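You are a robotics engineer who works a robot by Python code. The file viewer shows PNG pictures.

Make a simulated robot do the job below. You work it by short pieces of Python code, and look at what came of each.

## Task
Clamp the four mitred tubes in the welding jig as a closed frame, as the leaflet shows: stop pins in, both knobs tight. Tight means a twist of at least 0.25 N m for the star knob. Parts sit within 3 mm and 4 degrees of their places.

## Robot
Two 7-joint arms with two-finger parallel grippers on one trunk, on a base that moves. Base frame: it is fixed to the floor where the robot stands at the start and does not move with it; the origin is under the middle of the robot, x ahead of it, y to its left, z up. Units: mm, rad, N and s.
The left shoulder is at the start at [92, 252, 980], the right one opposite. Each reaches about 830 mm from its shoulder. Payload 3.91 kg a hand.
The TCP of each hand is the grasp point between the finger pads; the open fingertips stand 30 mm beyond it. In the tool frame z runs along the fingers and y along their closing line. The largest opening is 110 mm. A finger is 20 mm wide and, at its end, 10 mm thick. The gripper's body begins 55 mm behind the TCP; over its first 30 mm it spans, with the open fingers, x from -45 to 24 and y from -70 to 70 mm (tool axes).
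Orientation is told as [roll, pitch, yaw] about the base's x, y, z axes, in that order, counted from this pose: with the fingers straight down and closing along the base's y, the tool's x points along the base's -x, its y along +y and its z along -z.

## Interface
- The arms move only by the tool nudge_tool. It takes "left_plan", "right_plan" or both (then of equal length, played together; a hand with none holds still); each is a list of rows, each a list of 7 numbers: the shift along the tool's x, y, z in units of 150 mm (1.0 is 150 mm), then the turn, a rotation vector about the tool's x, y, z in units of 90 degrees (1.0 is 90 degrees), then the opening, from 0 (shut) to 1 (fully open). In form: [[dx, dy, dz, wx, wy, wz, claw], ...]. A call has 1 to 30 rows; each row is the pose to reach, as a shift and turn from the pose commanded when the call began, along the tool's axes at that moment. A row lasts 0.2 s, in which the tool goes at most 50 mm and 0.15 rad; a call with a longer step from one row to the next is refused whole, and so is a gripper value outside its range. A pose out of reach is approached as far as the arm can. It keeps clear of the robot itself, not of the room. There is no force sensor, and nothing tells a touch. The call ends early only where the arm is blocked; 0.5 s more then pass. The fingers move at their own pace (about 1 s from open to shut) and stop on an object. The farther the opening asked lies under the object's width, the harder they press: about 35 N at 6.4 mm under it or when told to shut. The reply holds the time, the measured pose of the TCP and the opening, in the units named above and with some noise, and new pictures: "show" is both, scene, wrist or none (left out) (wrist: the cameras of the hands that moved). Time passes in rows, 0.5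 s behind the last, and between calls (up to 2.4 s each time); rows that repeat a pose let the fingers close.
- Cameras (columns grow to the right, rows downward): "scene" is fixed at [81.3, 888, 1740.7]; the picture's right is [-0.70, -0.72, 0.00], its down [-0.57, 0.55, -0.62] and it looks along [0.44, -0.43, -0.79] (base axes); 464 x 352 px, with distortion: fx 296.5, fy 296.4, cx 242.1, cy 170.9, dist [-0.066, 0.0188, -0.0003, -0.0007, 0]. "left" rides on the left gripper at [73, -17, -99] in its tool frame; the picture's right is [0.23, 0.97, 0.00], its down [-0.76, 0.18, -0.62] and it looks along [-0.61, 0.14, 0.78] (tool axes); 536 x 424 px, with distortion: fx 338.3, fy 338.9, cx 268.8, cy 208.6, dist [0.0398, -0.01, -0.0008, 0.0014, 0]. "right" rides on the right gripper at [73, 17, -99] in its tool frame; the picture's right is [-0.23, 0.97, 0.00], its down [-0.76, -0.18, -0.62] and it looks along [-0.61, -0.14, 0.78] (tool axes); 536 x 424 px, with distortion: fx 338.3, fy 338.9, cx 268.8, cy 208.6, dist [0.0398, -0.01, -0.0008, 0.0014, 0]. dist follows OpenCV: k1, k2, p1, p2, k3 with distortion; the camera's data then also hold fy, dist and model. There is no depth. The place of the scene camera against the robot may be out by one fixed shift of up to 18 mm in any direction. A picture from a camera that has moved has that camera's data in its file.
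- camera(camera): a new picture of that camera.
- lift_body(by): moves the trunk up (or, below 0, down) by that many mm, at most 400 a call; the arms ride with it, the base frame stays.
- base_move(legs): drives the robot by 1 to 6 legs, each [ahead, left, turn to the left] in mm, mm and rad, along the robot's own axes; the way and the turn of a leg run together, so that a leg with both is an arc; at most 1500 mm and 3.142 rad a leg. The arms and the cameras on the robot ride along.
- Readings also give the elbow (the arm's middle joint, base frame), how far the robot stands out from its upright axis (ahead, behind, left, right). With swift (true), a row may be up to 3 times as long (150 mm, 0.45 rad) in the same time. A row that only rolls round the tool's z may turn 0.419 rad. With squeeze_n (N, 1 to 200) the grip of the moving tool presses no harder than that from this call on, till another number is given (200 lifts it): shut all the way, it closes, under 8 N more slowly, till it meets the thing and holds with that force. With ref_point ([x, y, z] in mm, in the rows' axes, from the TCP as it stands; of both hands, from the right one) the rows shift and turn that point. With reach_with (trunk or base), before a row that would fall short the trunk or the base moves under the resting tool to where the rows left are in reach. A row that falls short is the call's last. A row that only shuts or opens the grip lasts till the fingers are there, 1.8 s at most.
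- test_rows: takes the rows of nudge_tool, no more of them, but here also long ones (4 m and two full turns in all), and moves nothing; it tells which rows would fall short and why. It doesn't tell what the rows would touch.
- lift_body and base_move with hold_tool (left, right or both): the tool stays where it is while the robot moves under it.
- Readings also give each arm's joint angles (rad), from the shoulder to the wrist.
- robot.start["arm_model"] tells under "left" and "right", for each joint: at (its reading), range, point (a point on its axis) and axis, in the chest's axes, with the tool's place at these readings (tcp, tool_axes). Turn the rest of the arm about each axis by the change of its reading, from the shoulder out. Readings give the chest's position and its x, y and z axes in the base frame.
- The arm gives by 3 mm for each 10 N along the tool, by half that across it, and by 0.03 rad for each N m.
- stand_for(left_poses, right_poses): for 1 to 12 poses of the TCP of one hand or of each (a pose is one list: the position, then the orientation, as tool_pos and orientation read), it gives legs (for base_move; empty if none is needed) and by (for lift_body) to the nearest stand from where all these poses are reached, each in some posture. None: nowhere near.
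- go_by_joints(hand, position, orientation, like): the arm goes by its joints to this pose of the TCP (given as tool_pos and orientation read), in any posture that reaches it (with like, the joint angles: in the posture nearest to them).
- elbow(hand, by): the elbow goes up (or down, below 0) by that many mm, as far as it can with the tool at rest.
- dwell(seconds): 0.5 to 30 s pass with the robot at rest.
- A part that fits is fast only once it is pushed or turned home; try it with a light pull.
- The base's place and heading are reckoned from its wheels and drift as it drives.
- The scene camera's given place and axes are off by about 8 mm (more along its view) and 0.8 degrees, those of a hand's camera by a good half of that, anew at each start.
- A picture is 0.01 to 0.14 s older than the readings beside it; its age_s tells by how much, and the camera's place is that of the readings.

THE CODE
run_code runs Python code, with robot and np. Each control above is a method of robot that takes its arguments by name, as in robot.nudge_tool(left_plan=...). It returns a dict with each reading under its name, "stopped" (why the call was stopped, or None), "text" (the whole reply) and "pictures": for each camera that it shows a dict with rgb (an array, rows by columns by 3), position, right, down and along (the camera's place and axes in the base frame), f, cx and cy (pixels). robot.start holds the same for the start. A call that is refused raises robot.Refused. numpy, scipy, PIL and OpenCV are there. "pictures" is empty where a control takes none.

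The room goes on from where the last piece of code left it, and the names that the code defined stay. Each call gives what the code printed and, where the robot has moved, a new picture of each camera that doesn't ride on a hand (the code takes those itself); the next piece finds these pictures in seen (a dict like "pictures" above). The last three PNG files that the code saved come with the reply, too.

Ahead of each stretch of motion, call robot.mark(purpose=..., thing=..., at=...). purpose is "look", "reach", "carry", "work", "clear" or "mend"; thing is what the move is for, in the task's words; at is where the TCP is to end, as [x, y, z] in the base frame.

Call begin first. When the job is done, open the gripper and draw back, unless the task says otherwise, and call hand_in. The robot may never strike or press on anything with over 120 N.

Request:
begin()

```text
The code runs in /workdir/runs/start0.
clock: 0.0
left_tool_pos: [372.9, 218.0, 1098.8]
left_orientation: [-0.003, 0.0, 0.0]
left_finger_gap: 110.4
left_joint angles: [2.883, 0.817, -1.365, 1.913, -0.841, 2.011, -1.824]
left_elbow: [281.8, 474.4, 1138.4]
right_tool_pos: [417.6, -110.3, 1152.2]
right_orientation: [0.001, 0.001, 0.001]
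right_finger_gap: 110.0
right_joint angles: [2.944, 0.431, -1.414, 1.515, -0.871, 2.009, -1.841]
right_elbow: [319.6, -363.5, 1196.3]
trunk travel left (down, up): [-239.0, 275.0]
robot x, y, heading: [1.8, 1.9, -0.002]
stands out: [463.0, 322.0, 545.0, 435.0]
chest position: [75.5, 0.4, 992.4]
chest axes: [[0.8008, 0.0, -0.5989], [0.0, 1.0, 0.0], [0.5989, 0.0, 0.8008]]
at 0 s; pictures: scene
```

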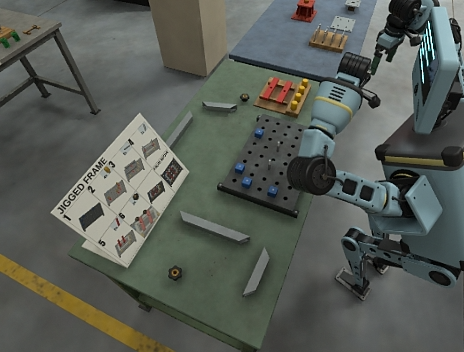

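```python
from PIL import Image
import cv2, json
def save(p,name,scale=1,crop=None):
    im=Image.fromarray(p['rgb'])
    if crop: im=im.crop(crop)
    if scale!=1: im=im.resize((int(im.width*scale),int(im.height*scale)),Image.LANCZOS)
    im.save(name)
print(robot.start.keys())
for k,v in robot.start.items():
    if k not in('pictures',): print(k,v)
S0=robot.camera(camera='scene'); L0=robot.camera(camera='left'); R0=robot.camera(camera='right')
print({k:v for k,v in S0['pictures']['scene'].items() if k!='rgb'})
print({k:v for k,v in L0['pictures']['left'].items() if k!='rgb'})
save(S0['pictures']['scene'],'s.png',3)
save(L0['pictures']['left'],'l.png',2)
save(R0['pictures']['right'],'r.png',2)
```

```text
dict_keys(['stopped', 'text', 'clock', 'left_tool_pos', 'left_orientation', 'left_finger_gap', 'left_joint angles', 'left_elbow', 'right_tool_pos', 'right_orientation', 'right_finger_gap', 'right_joint angles', 'right_elbow', 'trunk travel left (down, up)', 'robot x, y, heading', 'stands out', 'chest position', 'chest axes', 'pictures', 'arm_model'])
stopped None
text clock: 0.0
left_tool_pos: [372.9, 218.0, 1098.8]
left_orientation: [-0.003, 0.0, 0.0]
left_finger_gap: 110.4
left_joint angles: [2.883, 0.817, -1.365, 1.913, -0.841, 2.011, -1.824]
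left_elbow: [281.8, 474.4, 1138.4]
right_tool_pos: [417.6, -110.3, 1152.2]
right_orientation: [0.001, 0.001, 0.001]
right_finger_gap: 110.0
right_joint angles: [2.944, 0.431, -1.414, 1.515, -0.871, 2.009, -1.841]
right_elbow: [319.6, -363.5, 1196.3]
trunk travel left (down, up): [-239.0, 275.0]
robot x, y, heading: [1.8, 1.9, -0.002]
stands out: [463.0, 322.0, 545.0, 435.0]
chest position: [75.5, 0.4, 992.4]
chest axes: [[0.8008, 0.0, -0.5989], [0.0, 1.0, 0.0], [0.5989, 0.0, 0.8008]]
clock 0.0
left_tool_pos [372.9, 218.0, 1098.8]
left_orientation [-0.003, 0.0, 0.0]
left_finger_gap 110.4
left_joint angles [2.883, 0.817, -1.365, 1.913, -0.841, 2.011, -1.824]
left_elbow [281.8, 474.4, 1138.4]
right_tool_pos [417.6, -110.3, 1152.2]
right_orientation [0.001, 0.001, 0.001]
right_finger_gap 110.0
right_joint angles [2.944, 0.431, -1.414, 1.515, -0.871, 2.009, -1.841]
right_elbow [319.6, -363.5, 1196.3]
trunk travel left (down, up) [-239.0, 275.0]
robot x, y, heading [1.8, 1.9, -0.002]
stands out [463.0, 322.0, 545.0, 435.0]
chest position [75.5, 0.4, 992.4]
chest axes [[0.8008, 0.0, -0.5989], [0.0, 1.0, 0.0], [0.5989, 0.0, 0.8008]]
arm_model {'left': {'at': [2.88259, 0.81612, -1.36415, 1.91236, -0.8409, 2.00992, -1.82369], 'range': [[-1.15192, 2.96706], [-0.40143, 2.56563], [-2.56563, 2.56563], [0.03491, 2.51327], [-2.86234, 2.86234], [-2.00713, 2.00713], [-3.00197, 3.00197]], 'point': [[20.0, 182.0, 0.0], [20.0, 252.0, 0.0], [37.5, 324.7, 66.1], [77.9, 474.3, 242.6], [75.5, 402.1, 315.7], [60.2, 219.2, 415.4], [93.1, 219.1, 371.3]], 'axis': [[0.0, -1.0, 0.0], [-0.9666, 0.0, 0.2562], [-0.1755, -0.7285, -0.6622], [0.9844, -0.1405, -0.1063], [0.0735, 0.8757, -0.4771], [0.7757, 0.2505, 0.5793], [-0.5986, 0.0012, 0.801]], 'slides': [False, False, False, False, False, False, False],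 'tcp': [173.9, 218.9, 263.2], 'tool_axes': [[-0.801, -0.0002, -0.5986], [0.0005, 1.0, -0.0011], [0.5986, -0.0012, -0.801]]}, 'right': {'at': [2.9435, 0.43057, -1.41459, 1.5146, -0.87109, 2.00957, -1.84062], 'range': [[-1.15192, 2.96706], [-0.40143, 2.56563], [-2.56563, 2.56563], [0.03491, 2.51327], [-2.86234, 2.86234], [-2.00713, 2.00713], [-3.00197, 3.00197]], 'point': [[20.0, -182.0, 0.0], [20.0, -252.0, 0.0], [37.9, -293.7, 89.0], [77.4, -364.0, 309.6], [76.8, -292.2, 383.1], [64.0, -109.9, 484.3], [97.0, -109.9, 440.2]], 'axis': [[0.0, -1.0, 0.0], [0.9804, 0.0, -0.1968], [0.1788, -0.4174, 0.891], [-0.9813, -0.1414, 0.1307], [-0.0613, 0.8728, 0.4842], [-0.7716, 0.2663, -0.5777], [0.5993, -0.0004, -0.8006]], 'slides': [False, False, False, False, False, False, False], 'tcp': [177.9, -110.0, 332.2], 'tool_axes': [[-0.8006, -0.0002, -0.5993], [0.0001, 1.0, -0.0005], [0.5993, -0.0004, -0.8006]]}}
{'position': array([  81.3,  888. , 1740.7]), 'right': array([-0.696 , -0.7181,  0.    ]), 'down': array([-0.5661,  0.5487, -0.6151]), 'along': array([ 0.4417, -0.4281, -0.7884]), 'f': 296.5, 'cx': 242.1, 'cy': 170.9, 'fy': 296.4, 'dist': array([-0.066 ,  0.0188, -0.0003, -0.0007,  0.    ]), 'model': 'radial', 'age_s': 0.097}
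{'position': array([ 299.6,  203.4, 1197.1]), 'right': array([-0.2264,  0.974 , -0.0027]), 'down': array([0.7621, 0.1789, 0.6223]), 'along': array([ 0.6065,  0.1389, -0.7828]), 'f': 338.3, 'cx': 268.8, 'cy': 208.6, 'fy': 338.9, 'dist': array([ 0.0398, -0.01  , -0.0008,  0.0014,  0.    ]), 'model': 'radial', 'age_s': 0.095}
at 0 s; pictures: s.png, l.png, r.png
```

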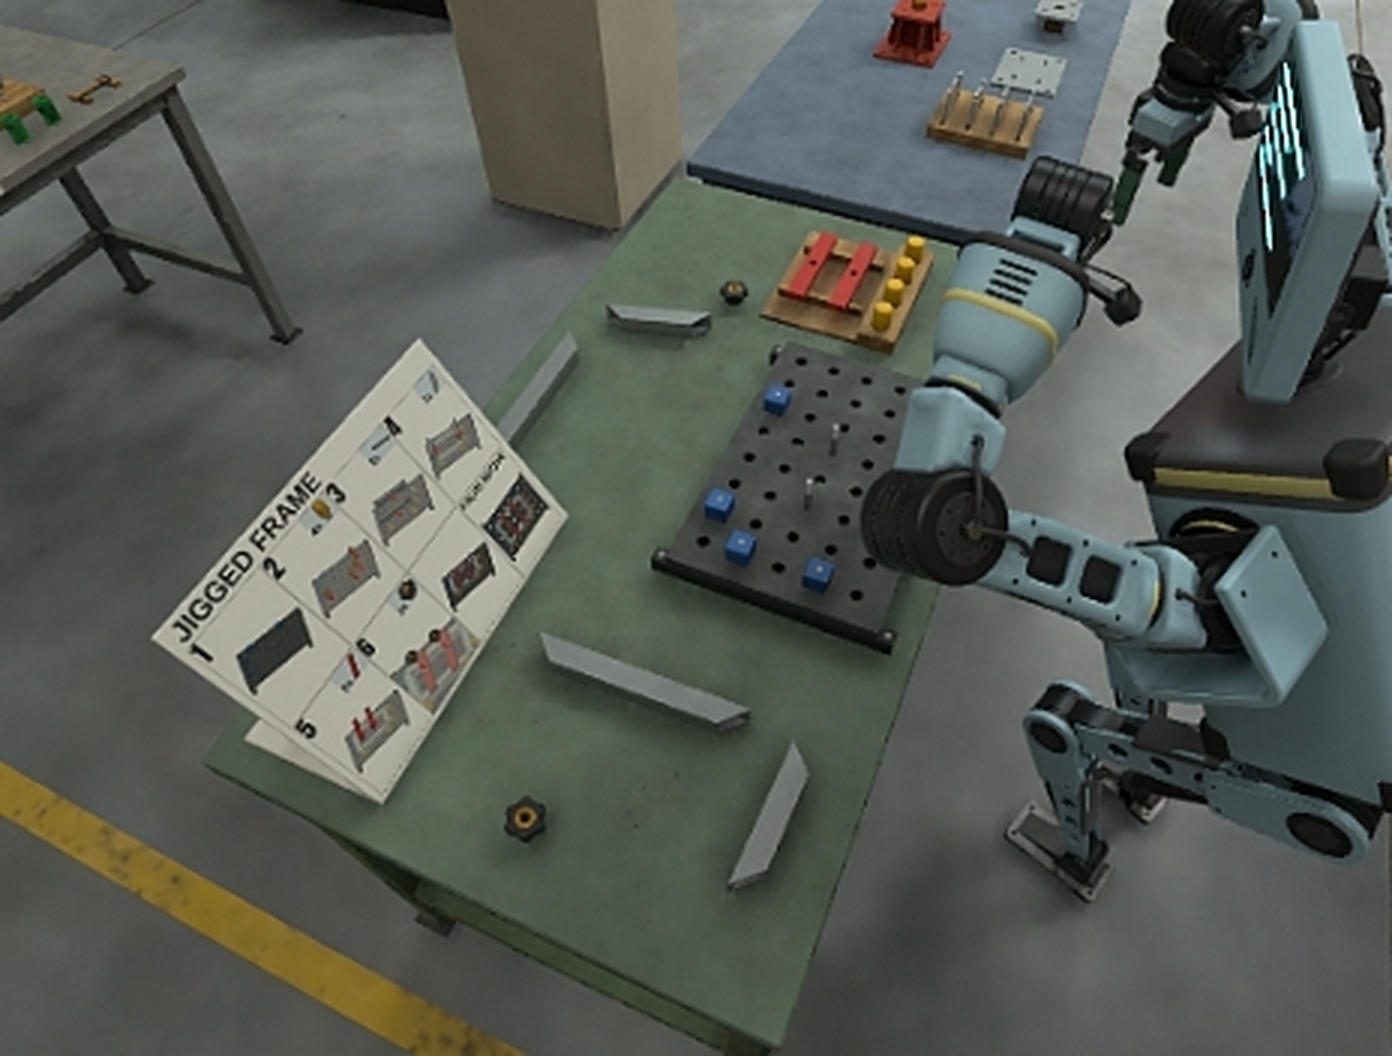

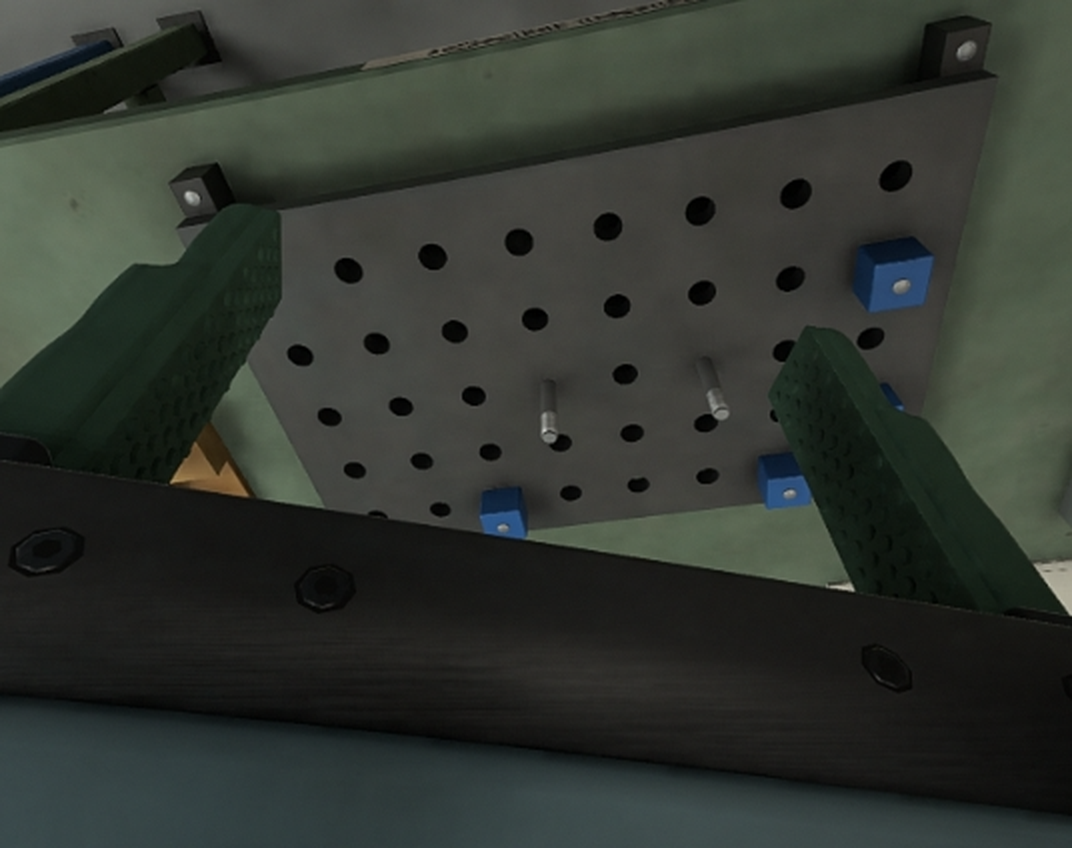

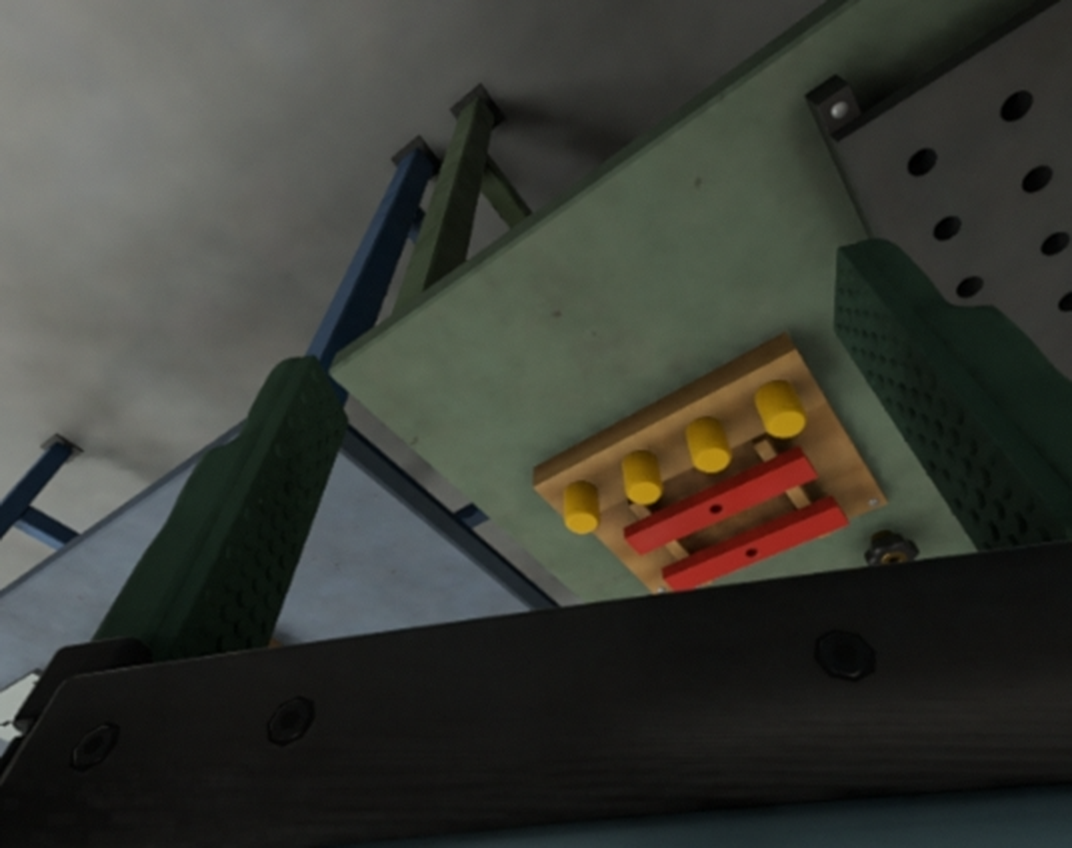

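```python
def cam(name,n=1):
    ps=[robot.camera(camera=name)['pictures'][name] for i in range(n)]
    p=dict(ps[-1]); 
    a=np.mean([q['rgb'].astype(float) for q in ps],0)
    p['f32']=a; p['rgb']=np.clip(a+.5,0,255).astype(np.uint8)
    for k in('position','right','down','along'): p[k]=np.mean([q[k] for q in ps],0)
    return p
S=cam('scene',12)
src=np.float32([[152,636],[419,339],[568,515],[382,803]])/3-1/3
W,H=1400,900
M=cv2.getPerspectiveTransform(src,np.float32([[0,0],[W,0],[W,H],[0,H]]))
im=cv2.warpPerspective(S['rgb'],M,(W,H),flags=cv2.INTER_LANCZOS4)
Image.fromarray(im).save('leaf.png')
save(S,'s.png',6,(190,60,330,230))
```

```text
at 0 s; pictures: leaf.png, s.png
```

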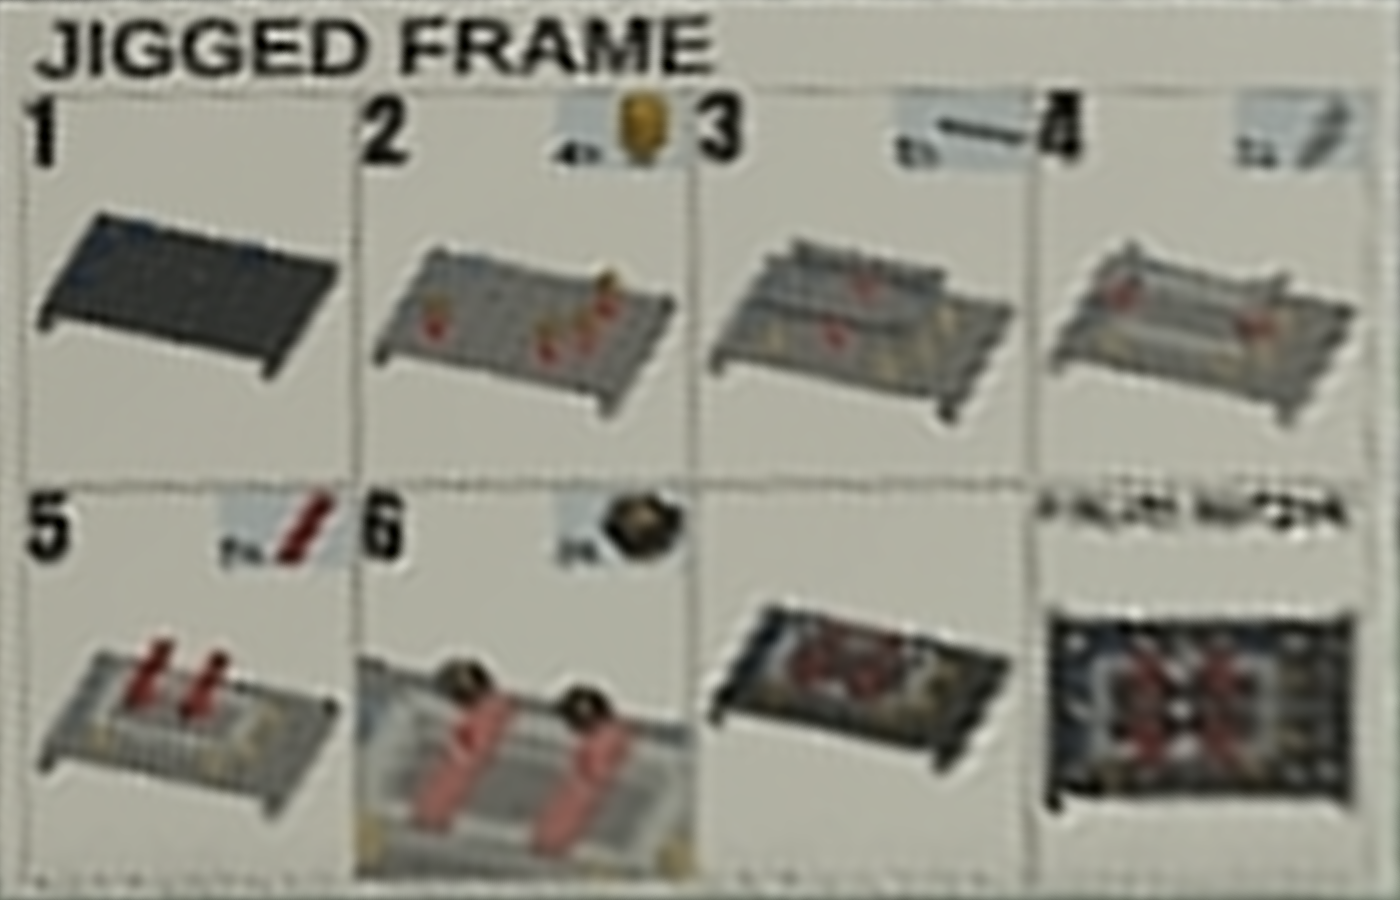

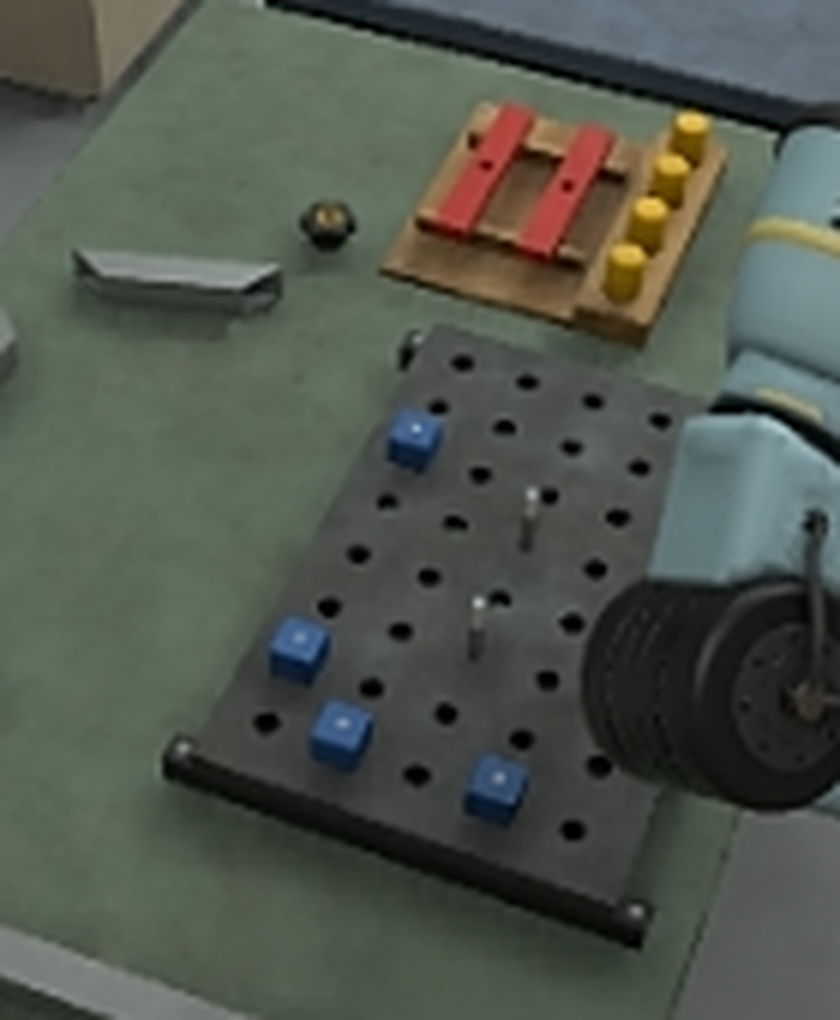

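```python
from scipy.spatial.transform import Rotation as Rot
from scipy.optimize import least_squares
np.set_printoptions(precision=2,suppress=True,linewidth=150)
def Kd(p): return np.array([[p['f'],0,p['cx']],[0,p['fy'],p['cy']],[0,0,1.]]),np.array(p['dist'],float)
def Rc(p): 
    A=np.array([p['right'],p['down'],p['along']]).T
    u,s,vt=np.linalg.svd(A); return u@vt
def ray(p,uv):
    K,d=Kd(p); uv=np.array(uv,float).reshape(-1,1,2)
    n=cv2.undistortPoints(uv,K,d).reshape(-1,2)
    v=np.c_[n,np.ones(len(n))]@Rc(p).T
    return v/np.linalg.norm(v,axis=1)[:,None]
def onz(p,uv,z):
    v=ray(p,uv); o=np.array(p['position']); t=(z-o[2])/v[:,2]
    return o+v*t[:,None]
def proj(p,X):
    K,d=Kd(p); X=np.array(X,float).reshape(-1,3)
    Y=(X-p['position'])@Rc(p)
    return cv2.projectPoints(Y,np.zeros(3),np.zeros(3),K,d)[0].reshape(-1,2)
def tri(obs):
    A=np.zeros((3,3));b=np.zeros(3)
    for p,uv in obs:
        v=ray(p,uv)[0];P=np.eye(3)-np.outer(v,v);A+=P;b+=P@p['position']
    X=np.linalg.solve(A,b)
    return X,[np.round(proj(p,X)[0]-uv,1) for p,uv in obs]
L=cam('left',6);R=cam('right',6)
def darkblob(p,uv,r=9):
    g=p['f32'].mean(2); u,v=uv
    for it in range(3):
        x0,y0=int(round(u))-r,int(round(v))-r
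        w=g[max(y0,0):y0+2*r+1,max(x0,0):x0+2*r+1]
        bg=np.percentile(w,75); lo=np.percentile(w,3)
        m=np.clip((bg-w)/(bg-lo)*1.6-0.3,0,1)
        yy,xx=np.mgrid[:w.shape[0],:w.shape[1]]
        u=(m*xx).sum()/m.sum()+max(x0,0); v=(m*yy).sum()/m.sum()+max(y0,0)
    return np.array([u,v])
Lh={(6,0):(348,270),(5,0):(432,257),(4,0):(519,242),(3,0):(608,226),(2,0):(700,210),(1,0):(796,193),(0,0):(896,175),
(7,1):(300,355),(6,1):(376,343),(5,1):(455,331),(4,1):(535,319),(3,1):(617,306),(2,1):(702,292),(1,1):(790,278),
(7,2):(329,417),(6,2):(401,406),(5,2):(473,396),(3,2):(625,374),(0,2):(870,338),(7,3):(354,470),(6,3):(422,461),(5,3):(490,452),(3,3):(632,433),(6,4):(440,509),(4,4):(570,493),(3,4):(638,485),(2,4):(708,476)}
Lh={k:darkblob(L,np.array(v)/2-.25,11) for k,v in Lh.items()}
Sh={(7,4):(462,362),(7,3):(527,382),(7,2):(593,401),(7,1):(660,421),(6,3):(504,427),(6,2):(571,447),(6,1):(639,467),(5,3):(480,474),(5,1):(618,517),(4,4):(387,502),(4,3):(455,523),(4,1):(596,569),(3,4):(358,554),(3,3):(429,576),(2,4):(329,607),(2,3):(400,631),(2,1):(547,680),(1,3):(371,688),(1,2):(446,713),(1,1):(521,739),(0,4):(266,721),(0,2):(417,774),(0,0):(572,830)}
Sh={k:darkblob(S,(np.array(v)+.5)/6-.5+[190,60],4) for k,v in Sh.items()}
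Rh={(7,0):(922,161),(6,0):(1016,105),(7,1):(947,228),(6,1):(1037,178),(7,2):(969,287),(6,2):(1055,243)}
Rh={k:darkblob(R,np.array(v)/2-.25,10) for k,v in Rh.items()}
for k in Lh:
    if k in Sh: print(k,tri([(L,Lh[k]),(S,Sh[k])]))
for k in Rh:
    if k in Lh: print('LR',k,tri([(L,Lh[k]),(R,Rh[k])]))
```

```text
(0, 0) (array([374.76, 392.65, 872.43]), [array([-1.2,  3.8]), array([0.7, 0.6])])
(7, 1) (array([533.37, 120.75, 895.59]), [array([-3.8,  8.8]), array([0.9, 2.4])])
(6, 1) (array([517.96, 160.47, 891.9 ]), [array([-3. ,  8.2]), array([1. , 2.1])])
(5, 1) (array([502.02, 200.78, 887.84]), [array([-2.3,  7.3]), array([1. , 1.8])])
(4, 1) (array([486.05, 241.8 , 884.04]), [array([-1.9,  6.7]), array([1.1, 1.6])])
(2, 1) (array([452.64, 325.3 , 877.52]), [array([-1.6,  5.4]), array([1. , 1.2])])
(1, 1) (array([435.5 , 368.01, 874.62]), [array([-1.5,  5. ]), array([1. , 1.1])])
(7, 2) (array([580.27, 135.07, 888.71]), [array([-4.5,  8.8]), array([0.8, 2.7])])
(6, 2) (array([563.83, 176.18, 886.32]), [array([-3.7,  8.4]), array([0.9, 2.5])])
(0, 2) (array([463.81, 429.35, 869.71]), [array([-1.6,  4.3]), array([0.9, 1.1])])
(7, 3) (array([626.29, 150.76, 883.96]), [array([-4.9,  8.7]), array([0.7, 3. ])])
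(6, 3) (array([608.9 , 192.64, 882.8 ]), [array([-4.1,  8.4]), array([0.8, 2.8])])
(5, 3) (array([592.11, 234.72, 880.46]), [array([-3.4,  7.8]), array([0.9, 2.5])])
(3, 3) (array([557.61, 319.38, 876.31]), [array([-2.5,  6.7]), array([1. , 2.1])])
(4, 4) (array([614.83, 292.  , 885.25]), [array([-3.9,  9.3]), array([1.2, 3.2])])
(3, 4) (array([602.95, 338.05, 874.16]), [array([-2.8,  7. ]), array([1. , 2.4])])
(2, 4) (array([585.68, 381.07, 872.37]), [array([-2.6,  6.8]), array([1.1, 2.3])])
LR (6, 0) (array([498.51, 137.88, 846.05]), [array([0.1, 4.5]), array([-1.2, -4.5])])
LR (7, 1) (array([563.61, 111.77, 845.61]), [array([0.1, 4. ]), array([-1.4, -3.8])])
LR (6, 1) (array([543.95, 157.22, 845.95]), [array([0.1, 4.2]), array([-1.4, -4.2])])
LR (7, 2) (array([612.1 , 131.06, 844.95]), [array([0. , 5.1]), array([-2. , -4.9])])
LR (6, 2) (array([589.7 , 176.64, 845.56]), [array([0. , 3.9]), array([-1.6, -3.8])])
at 0 s; pictures: none, as the robot has not moved
```

```python
def pnp(p,H,pitch=50):
    # jig frame: X = j (away), Y = -i (left positive), Z up
    obj=np.array([[k[1]*pitch,-k[0]*pitch,0] for k in H],float); img=np.array(list(H.values()))
    K,d=Kd(p)
    ok,rv,tv=cv2.solvePnP(obj,img,K,d,flags=cv2.SOLVEPNP_IPPE)
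    rv,tv=cv2.solvePnPRefineLM(obj,img,K,d,rv,tv)
    res=cv2.projectPoints(obj,rv,tv,K,d)[0].reshape(-1,2)-img
    Rj=Rc(p)@cv2.Rodrigues(rv)[0]; oj=p['position']+Rc(p)@tv.ravel()
    return Rj,oj,res
for n,p,H in(('L',L,Lh),('S',S,Sh),('R',R,Rh)):
    Rj,oj,res=pnp(p,H)
    print(n,oj,oj+Rj@[100,-175,0],Rot.from_matrix(Rj).as_euler('xyz',degrees=True),np.abs(res).max(0),res.std())
```

```text
L [380.18 412.88 833.8 ] [540.2  290.42 838.63] [-0.89 -1.22 22.85] [1.32 9.43] 1.4640156702222524
S [388.74 375.47 841.61] [548.3  252.46 847.32] [-1.26 -1.07 22.64] [1.25 1.57] 0.32039913595734165
R [385.31 414.04 837.86] [545.22 291.59 845.6 ] [-2.29 -0.43 22.81] [0.26 1.38] 0.6039139113654992
at 0 s; pictures: none, as the robot has not moved
```

```python
Rj,oj,res=pnp(L,Lh)
print({k:r for k,r in zip(Lh,res) if np.abs(r).max()>0.8})
for k in [(4,4)]: Lh.pop(k)
Rj,oj,res=pnp(L,Lh);print(oj,oj+Rj@[100,-175,0],Rot.from_matrix(Rj).as_euler('xyz',degrees=True),np.abs(res).max(0),res.std())
JO=np.array([382.5,413.5,836.]);JA=np.radians(22.8)
def Rz(a): return Rot.from_euler('z',a).as_matrix()
def J(i,j,z=0): return JO+Rz(JA)@[j*50,-i*50,z]
def refit(p,X,uv):
    K,d=Kd(p)
    R0=Rc(p).T; rv=cv2.Rodrigues(R0)[0]; tv=(-R0@p['position']).reshape(3,1)
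    rv,tv=cv2.solvePnPRefineLM(np.array(X,float),np.array(uv,float),K,d,rv.copy(),tv.copy())
    Rm=cv2.Rodrigues(rv)[0].T; q=dict(p); q['position']=-Rm@tv.ravel(); q['right'],q['down'],q['along']=Rm.T
    return q
Sc=refit(S,[J(*k) for k in Sh],list(Sh.values()))
print(Sc['position']-S['position'],np.degrees(Rot.from_matrix(Rc(Sc)@Rc(S).T).as_rotvec()))
def ortho(p,z,xr,yr,res=1,ang=0,org=(0,0)):
    # image up = +x, image left = +y (in frame turned by ang about org)
    xs=np.arange(xr[1],xr[0],-res);ys=np.arange(yr[1],yr[0],-res)
    XX,YY=np.meshgrid(xs,ys,indexing='ij')
    P=np.c_[XX.ravel(),YY.ravel(),np.zeros(XX.size)]@Rz(ang).T+[org[0],org[1],z]
    K,d=Kd(p);Y=(P-p['position'])@Rc(p)
    x=Y[:,0]/Y[:,2];y=Y[:,1]/Y[:,2];r2=x*x+y*y
    f=1+d[0]*r2+d[1]*r2*r2
    xd=x*f+2*d[2]*x*y+d[3]*(r2+2*x*x);yd=y*f+d[2]*(r2+2*y*y)+2*d[3]*x*y
    u=K[0,0]*xd+K[0,2];v=K[1,1]*yd+K[1,2]
    bad=(Y[:,2]<=0)|(r2>2.2);u[bad]=-10
    return cv2.remap(p['rgb'],u.reshape(XX.shape).astype(np.float32),v.reshape(XX.shape).astype(np.float32),cv2.INTER_CUBIC)
def grid(im,xr,yr,res,step):
    im=im.copy()
    for x in np.arange(np.ceil(xr[0]/step)*step,xr[1],step):
        r=int(round((xr[1]-x)/res)); im[max(r,0):r+1,::3]=(255,255,0); cv2.putText(im,str(int(x)),(2,r-2),0,.4,(255,255,0),1)
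    for y in np.arange(np.ceil(yr[0]/step)*step,yr[1],step):
        c=int(round((yr[1]-y)/res)); im[::3,max(c,0):c+1]=(255,255,0); cv2.putText(im,str(int(y)),(c+2,12),0,.4,(255,255,0),1)
    return im
xr=(0,1150);yr=(-300,1100)
Image.fromarray(grid(ortho(Sc,820,xr,yr),xr,yr,1,100)).save('top.png')
```

```text
{(0, 0): array([-1.32,  0.03]), (7, 2): array([-0.68,  0.88]), (0, 2): array([ 1.32, -1.46]), (7, 3): array([-0.9 ,  1.66]), (6, 3): array([-0.52,  1.48]), (5, 3): array([-0.26,  1.25]), (3, 3): array([-0.01,  0.91]), (6, 4): array([ 1.22, -9.43]), (4, 4): array([0.08, 1.52]), (3, 4): array([-0.15,  1.34]), (2, 4): array([-0.09,  1.29])}
[380.21 412.88 833.67] [540.22 290.43 838.79] [-0.86 -1.43 22.85] [1.4  9.19] 1.4743399646167212
[15.52 25.24  8.66] [0.75 1.47 0.17]
at 0 s; pictures: top.png
```

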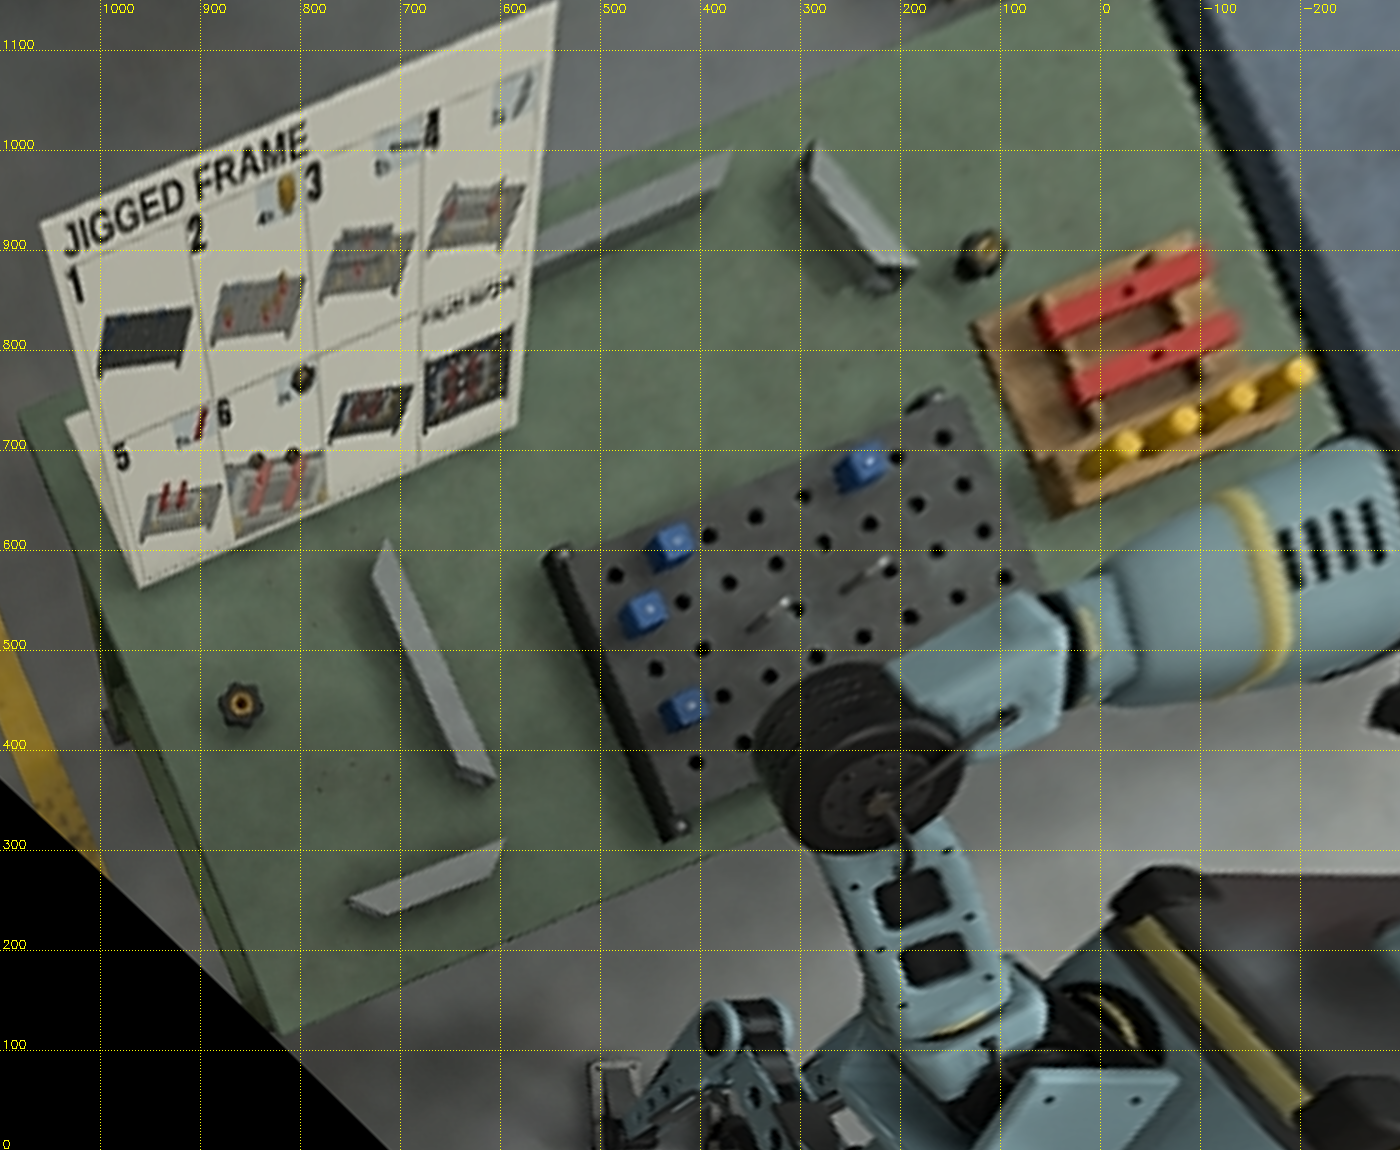

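```python
Lh.pop((6,4),None)
Rj,oj,res=pnp(L,Lh);print(oj,oj+Rj@[100,-175,0],Rot.from_matrix(Rj).as_euler('xyz',degrees=True),np.abs(res).max(0),res.std())
A=JA
def P(xyz,yaw,pitch=0): return [float(x) for x in xyz]+[0,pitch,float(yaw)]
h=np.pi/2
pins=[P([690,-10,880],A),P([760,-180,880],A)]
jp=[P(J(1,0,25),A),P(J(6,3,25),A)]
tests={
 'pinsR':dict(right_poses=pins+jp),
 'longA_L':dict(left_poses=[P([930,490,835],A-h)]),
 'longA_R':dict(right_poses=[P([930,490,835],A+h)]),
 'longB_L':dict(left_poses=[P([480,670,835],A)]),
 'shortA_R':dict(right_poses=[P([930,245,835],A)]),
 'shortB_L':dict(left_poses=[P([270,675,835],A-h)]),
 'all':dict(left_poses=[P([480,670,835],A),P([270,675,835],A-h),P([445,858,835],A),P(J(3,.5,20),A-h),P(J(2,2,60),A)],right_poses=pins+jp+[P([890,120,835],A),P([850,-30,850],A+h),P([930,245,835],A)]),
}
for k,v in tests.items():
    try: print(k,robot.stand_for(**v)['text'])
    except Exception as e: print(k,e)
for i in range(4):
    r=robot.camera(camera='left');print(r['text'],r['pictures']['left']['position'],r['pictures']['left']['along']*100)
```

```text
[379.66 412.15 837.01] [540.18 290.25 837.73] [-0.23 -0.01 23.04] [1.63 1.48] 0.34516394111292326
pinsR legs: [[75.0, 75.0, 0.0], [0.0, 0.0, 0.524]]
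by: 0.0
longA_L legs: [[300.0, 75.0, 0.0], [0.0, 0.0, -0.524]]
by: 200.0
longA_R legs: [[150.0, 375.0, 0.0], [0.0, 0.0, 1.047]]
by: 100.0
longB_L legs: [[75.0, 75.0, 0.0]]
by: 0.0
shortA_R legs: [[300.0, 225.0, 0.0], [0.0, 0.0, 0.524]]
by: 100.0
shortB_L legs: []
by: 0.0
all legs: [[225.0, 150.0, 0.0], [0.0, 0.0, 0.524]]
by: 100.0
taken [ 299.6  203.4 1197.1] [ 60.65  13.89 -78.28]
taken [ 299.6  203.4 1197.1] [ 60.65  13.89 -78.28]
taken [ 299.6  203.4 1197.1] [ 60.65  13.89 -78.28]
taken [ 299.6  203.4 1197.1] [ 60.65  13.89 -78.28]
at 0 s; pictures: scene
```

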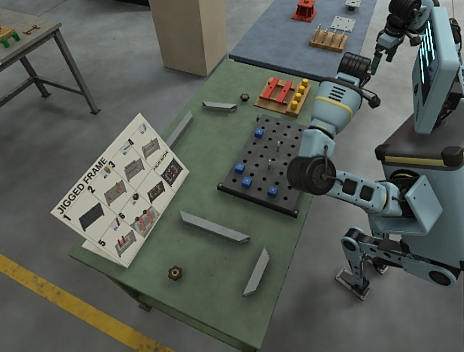

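```python
def uv(x,y): return np.round(Rz(-JA)[:2,:2]@[x,y])
def xy(u,v): return Rz(JA)[:2,:2]@[u,v]
def sf(**k):
    r=robot.stand_for(**k); lg=r.get('legs')
    if lg is None: return None
    x=y=t=0
    for a,b,c in lg:
        x+=a*np.cos(t)-b*np.sin(t);y+=a*np.sin(t)+b*np.cos(t);t+=c
    return uv(x,y),round(np.degrees(t-JA)),r['by']
for u in (800,900,950,1000,1047,1100,1150):
    for v in (-134,91):
        print(u,v,'L',sf(left_poses=[P([*xy(u,v),835],A-h)]),'R',sf(right_poses=[P([*xy(u,v),835],A+h)]))
t=tests['all']
print(sf(left_poses=t['left_poses']+[P([930,490,835],A-h)],right_poses=t['right_poses']))
print(sf(left_poses=[P([930,490,835],A-h),P(J(3,3.5,20),A-h)]))
```

```text
800 -134 L (array([207., -87.]), -23, 0.0) R (array([266.,  51.]), -8, 0.0)
800 91 L (array([138., -58.]), -23, 0.0) R (array([295., 120.]), -8, 0.0)
900 -134 L (array([ 247., -185.]), -23, 0.0) R (array([266.,  51.]), 7, 0.0)
900 91 L (array([207., -87.]), -23, 0.0) R (array([284., 288.]), 7, 0.0)
950 -134 L (array([207., -87.]), -53, 0.0) R (array([364.,  91.]), 7, 100.0)
950 91 L (array([236., -18.]), -38, 0.0) R (array([225., 149.]), 37, 0.0)
1000 -134 L (array([ 247., -185.]), -53, 100.0) R (array([364.,  91.]), 7, 100.0)
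1000 91 L (array([ 277., -116.]), -38, 100.0) R (array([284., 288.]), 37, 100.0)
1047 -134 L (array([ 247., -185.]), -53, 100.0) R (array([335.,  22.]), 37, 200.0)
1047 91 L (array([306., -47.]), -53, 200.0) R (array([284., 288.]), 37, 100.0)
1100 -134 L (array([ 247., -185.]), -53, 100.0) R (array([1310.,   19.]), -23, -200.0)
1100 91 L (array([306., -47.]), -53, 200.0) R (array([1310.,   19.]), -23, -200.0)
1150 -134 L (array([1281.,  -50.]), -8, -200.0) R (array([1339.,   88.]), -23, -200.0)
1150 91 L (array([1310.,   19.]), -23, -200.0) R (array([1310.,   19.]), -23, -200.0)
None
(array([295., 120.]), -53, 200.0)
at 0 s; pictures: scene
```

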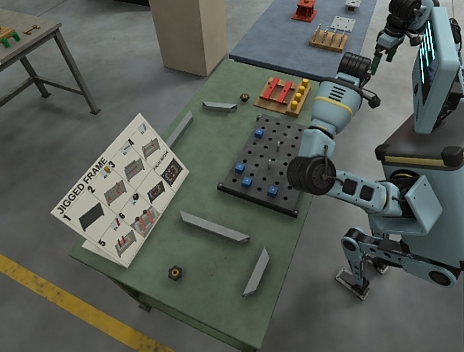

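```python
AM=robot.start['arm_model']
R0=np.diag([-1.,1,-1])
def ori2R(o): return Rot.from_euler('xyz',o).as_matrix()@R0
def R2ori(Rm): return Rot.from_matrix(Rm@R0.T).as_euler('xyz')
def rod(a,t):
    a=np.array(a);a=a/np.linalg.norm(a);K=np.array([[0,-a[2],a[1]],[a[2],0,-a[0]],[-a[1],a[0],0]])
    return np.eye(3)+np.sin(t)*K+(1-np.cos(t))*K@K
def fk(hand,q,chest):
    m=AM[hand];Rm=np.eye(3);t=np.zeros(3);pts=[];axs=[]
    for i in range(7):
        p=np.array(m['point'][i]);pts.append(Rm@p+t);axs.append(Rm@np.array(m['axis'][i]))
        Ri=rod(m['axis'][i],q[i]-m['at'][i]); t=t+Rm@(p-Ri@p); Rm=Rm@Ri
    cp,cR=chest
    pos=cR@(Rm@np.array(m['tcp'])+t)+cp; Rt=cR@Rm@np.array(m['tool_axes']).T
    return pos,Rt,np.array(pts)@cR.T+cp,np.array(axs)@cR.T
def chest_of(r): return np.array(r['chest position']),np.array(r['chest axes']).T
st=robot.start
for hd in('left','right'):
    pos,Rt,pts,_=fk(hd,st[hd+'_joint angles'],chest_of(st));print(pos,R2ori(Rt),pts)
def ik(hand,pos,Rt,q0,chest,w=0.3):
    rg=np.array(AM[hand]['range']);q0=np.clip(q0,rg[:,0]+1e-3,rg[:,1]-1e-3)
    def f(q):
        p,Rq,_,_=fk(hand,q,chest)
        return np.r_[p-pos,300*Rot.from_matrix(Rq@Rt.T).as_rotvec(),w*(q-q0)]
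    s=least_squares(f,q0,bounds=(rg[:,0],rg[:,1]))
    return s.x,np.linalg.norm(s.fun[:6])
for x in (500,600,650,700,720,740):
    print(x,ik('left',np.array([x,252,830.]),ori2R([0,0,-h]),st['left_joint angles'],chest_of(st)))
def rel(p0,Rm0,p,Rm,g):
    return list(Rm0.T@(np.array(p)-p0)/150)+list(Rot.from_matrix(Rm0.T@Rm).as_rotvec()/(np.pi/2))+[g]
p0=np.array(st['left_tool_pos']);Rm0=ori2R(st['left_orientation'])
for x in (600,650,700):
    print(robot.test_rows(left_plan=[rel(p0,Rm0,[x,252,830],ori2R([0,0,0]),1)])['text'])
```

```text
[ 372.31  219.79 1098.86] [0. 0. 0.] [[  91.52  182.4   980.42]
 [  91.52  252.4   980.42]
 [ 145.05  325.16 1022.86]
 [ 282.98  474.92 1139.96]
 [ 324.88  402.72 1199.9 ]
 [ 372.47  219.82 1288.83]
 [ 372.38  219.79 1233.81]]
[ 416.73 -109.58 1152.16] [ 0. -0.  0.] [[  91.52 -181.6   980.42]
 [  91.52 -251.6   980.42]
 [ 159.11 -293.34 1040.99]
 [ 322.75 -363.74 1194.07]
 [ 366.21 -291.95 1253.35]
 [ 416.44 -109.67 1342.17]
 [ 416.51 -109.61 1287.09]]
500 (array([ 2.97,  0.58, -2.51,  2.29, -1.67,  0.89, -3.  ]), np.float64(123.13915312090616))
600 (array([ 2.93,  0.47, -2.57,  2.07, -1.72,  0.77, -3.  ]), np.float64(161.1520693265902))
650 (array([ 2.87,  0.44, -2.57,  1.95, -1.75,  0.73, -3.  ]), np.float64(181.11439223415604))
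700 (array([ 2.82,  0.41, -2.57,  1.83, -1.78,  0.69, -3.  ]), np.float64(201.45961253209668))
720 (array([ 2.8 ,  0.4 , -2.57,  1.78, -1.8 ,  0.67, -3.  ]), np.float64(209.73351602065586))
740 (array([ 2.78,  0.39, -2.57,  1.73, -1.81,  0.65, -3.  ]), np.float64(218.09939776447735))
every row is in reach
every row is in reach
every row is in reach
at 0 s; pictures: scene
```

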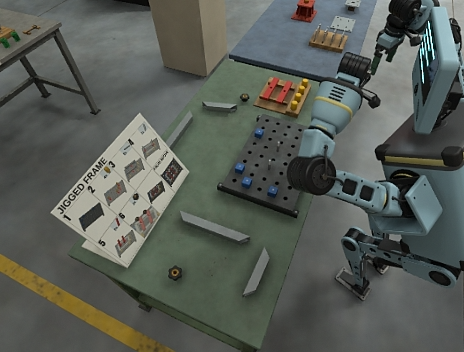

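```python
def tst(hand,poses,st=st):
    p0=np.array(st[hand+'_tool_pos']);Rm0=ori2R(st[hand+'_orientation'])
    return robot.test_rows(**{hand+'_plan':[rel(p0,Rm0,p,ori2R([0,0,y]),1) for p,y in poses]})['text']
for x in (260,300,340,380):
    for yaw in (0,-h/2,-h):
        print('R',x,round(yaw,2),tst('right',[([450,-50,950],yaw),([x,123,950],yaw),([x,123,860],yaw)]))
for x in (290,330):
    print('L',x,tst('left',[([450,100,950],h),([x,23,950],h),([x,23,850],h)]))
for x in (710,720,730,740):
    print('Lfar',x,tst('left',[([x,252,830],h)]))
```

```text
R 260 0 right hand would fall short: row 2, 3 (row 2: the arm would meet the robot's body; short by 68.0 mm and 0.0 rad; the last pose is in reach with the trunk moved by 100.0 mm; with reach_with the robot looks for a place from which the rows are in reach)
R 260 -0.79 right hand would fall short: row 2, 3 (row 2: the arm would meet the robot's body; short by 57.0 mm and 0.0 rad; the last pose is in reach with the trunk moved by 50.0 mm; with reach_with the robot looks for a place from which the rows are in reach)
R 260 -1.57 right hand would fall short: row 2, 3 (row 2: the arm would meet the robot's body; short by 66.0 mm and 0.0 rad; the last pose is in reach with the trunk moved by 50.0 mm; with reach_with the robot looks for a place from which the rows are in reach)
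R 300 0 right hand would fall short: row 2, 3 (row 2: the arm would meet the robot's body; short by 15.0 mm and 0.0 rad; the last pose is in reach with the trunk moved by 50.0 mm; with reach_with the robot looks for a place from which the rows are in reach)
R 300 -0.79 every row is in reach
R 300 -1.57 right hand would fall short: row 2 (row 2: the arm would meet the robot's body; short by 13.0 mm and 0.0 rad; another posture of the arm reaches the last pose; with reach_with the robot looks for a place from which the rows are in reach)
R 340 0 right hand would fall short: row 2, 3 (row 2: the arm would meet the other arm; short by 16.0 mm and 0.0 rad; another posture of the arm reaches the last pose; with reach_with the robot looks for a place from which the rows are in reach)
R 340 -0.79 right hand would fall short: row 2, 3 (row 2: the arm would meet the other arm; short by 17.0 mm and 0.0 rad; another posture of the arm reaches the last pose; with reach_with the robot looks for a place from which the rows are in reach)
R 340 -1.57 right hand would fall short: row 2, 3 (row 2: the arm would meet the other arm; short by 16.0 mm and 0.0 rad; another posture of the arm reaches the last pose; with reach_with the robot looks for a place from which the rows are in reach)
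R 380 0 right hand would fall short: row 2, 3 (row 2: the arm would meet the other arm; short by 16.0 mm and 0.0 rad; the last pose is in reach with the trunk moved by 50.0 mm; with reach_with the robot looks for a place from which the rows are in reach)
R 380 -0.79 right hand would fall short: row 2, 3 (row 2: the arm would meet the other arm; short by 17.0 mm and 0.0 rad; the last pose is in reach with the trunk moved by 50.0 mm; with reach_with the robot looks for a place from which the rows are in reach)
R 380 -1.57 right hand would fall short: row 2, 3 (row 2: the arm would meet the other arm; short by 14.0 mm and 0.0 rad; the last pose is in reach with the trunk moved by 50.0 mm; with reach_with the robot looks for a place from which the rows are in reach)
L 290 left hand would fall short: row 2, 3 (row 2: the arm would meet the robot's body; short by 22.0 mm and 0.0 rad; another posture of the arm reaches the last pose; with reach_with the robot looks for a place from which the rows are in reach)
L 330 every row is in reach
Lfar 710 every row is in reach
Lfar 720 every row is in reach
Lfar 730 every row is in reach
Lfar 740 left hand would fall short: row 1 (row 1: the arm is stretched; short by 6.0 mm and 0.017 rad; the last pose is in reach with the trunk moved by -50.0 mm; with reach_with the robot looks for a place from which the rows are in reach)
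at 0 s; pictures: scene
```

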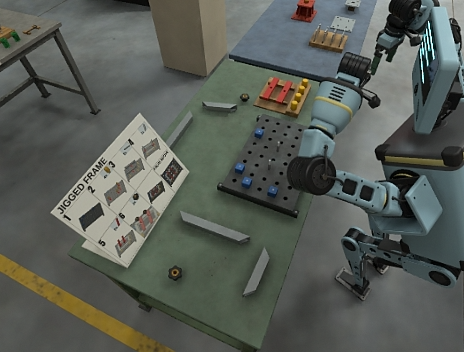

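```python
def draw(p,pts=(),lines=(),scale=3,crop=None,col=(255,0,255)):
    if crop is None: crop=(0,0,p['rgb'].shape[1],p['rgb'].shape[0])
    im=np.array(Image.fromarray(p['rgb']).crop(crop).resize((int((crop[2]-crop[0])*scale),int((crop[3]-crop[1])*scale)),Image.BICUBIC))
    im=np.ascontiguousarray(im)
    def px(X): return ((proj(p,X)+.5-crop[:2])*scale-.5)
    for X in pts:
        u=px(X)[0]
        if np.abs(u).max()<5000: cv2.drawMarker(im,(int(round(u[0])),int(round(u[1]))),col,cv2.MARKER_CROSS,9,1)
    for l in lines:
        l=np.array(l,float); d=np.concatenate([np.linspace(l[i],l[i+1],8) for i in range(len(l)-1)])
        cv2.polylines(im,[np.round(np.clip(px(d),-9000,9000)*16).astype(np.int32)],False,col,1,cv2.LINE_AA,4)
    return im
def gam(p,g=0.6):
    q=dict(p);q['rgb']=(255*(np.clip(p['f32'],0,255)/255)**g).astype(np.uint8);return q
for hd,p in(('left',L),('right',R)):
    p0=np.array(st[hd+'_tool_pos']);Rm0=ori2R(st[hd+'_orientation'])
    print(hd,Rm0.T@(p['position']-p0),(Rm0.T@Rc(p)).T*1000)
    ls=[]
    for s in(-1,1):
        ls.append([p0+Rm0@[x,s*y,30] for x,y in((10,55),(10,65),(-10,65),(-10,55),(10,55))])
        ls.append([p0+Rm0@[x,s*55,z] for x,z in((10,-30),(10,30),(-10,30),(-10,-30))])
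    Image.fromarray(draw(gam(p),lines=ls,scale=3,crop=(40,60,536,350))).save(hd+'.png')
save(gam(R,.8),'r.png',6,(250,150,470,310))
```

```text
left [ 73.3  -14.89 -98.26] [[ 226.45  974.02   -0.25]
 [-762.1   177.02 -622.79]
 [-606.57  141.22  782.39]]
right [ 74.58  18.47 -98.21] [[-227.61  973.75    0.08]
 [-760.89 -177.8  -624.05]
 [-607.66 -142.1   781.38]]
at 0 s; pictures: left.png, right.png, r.png
```

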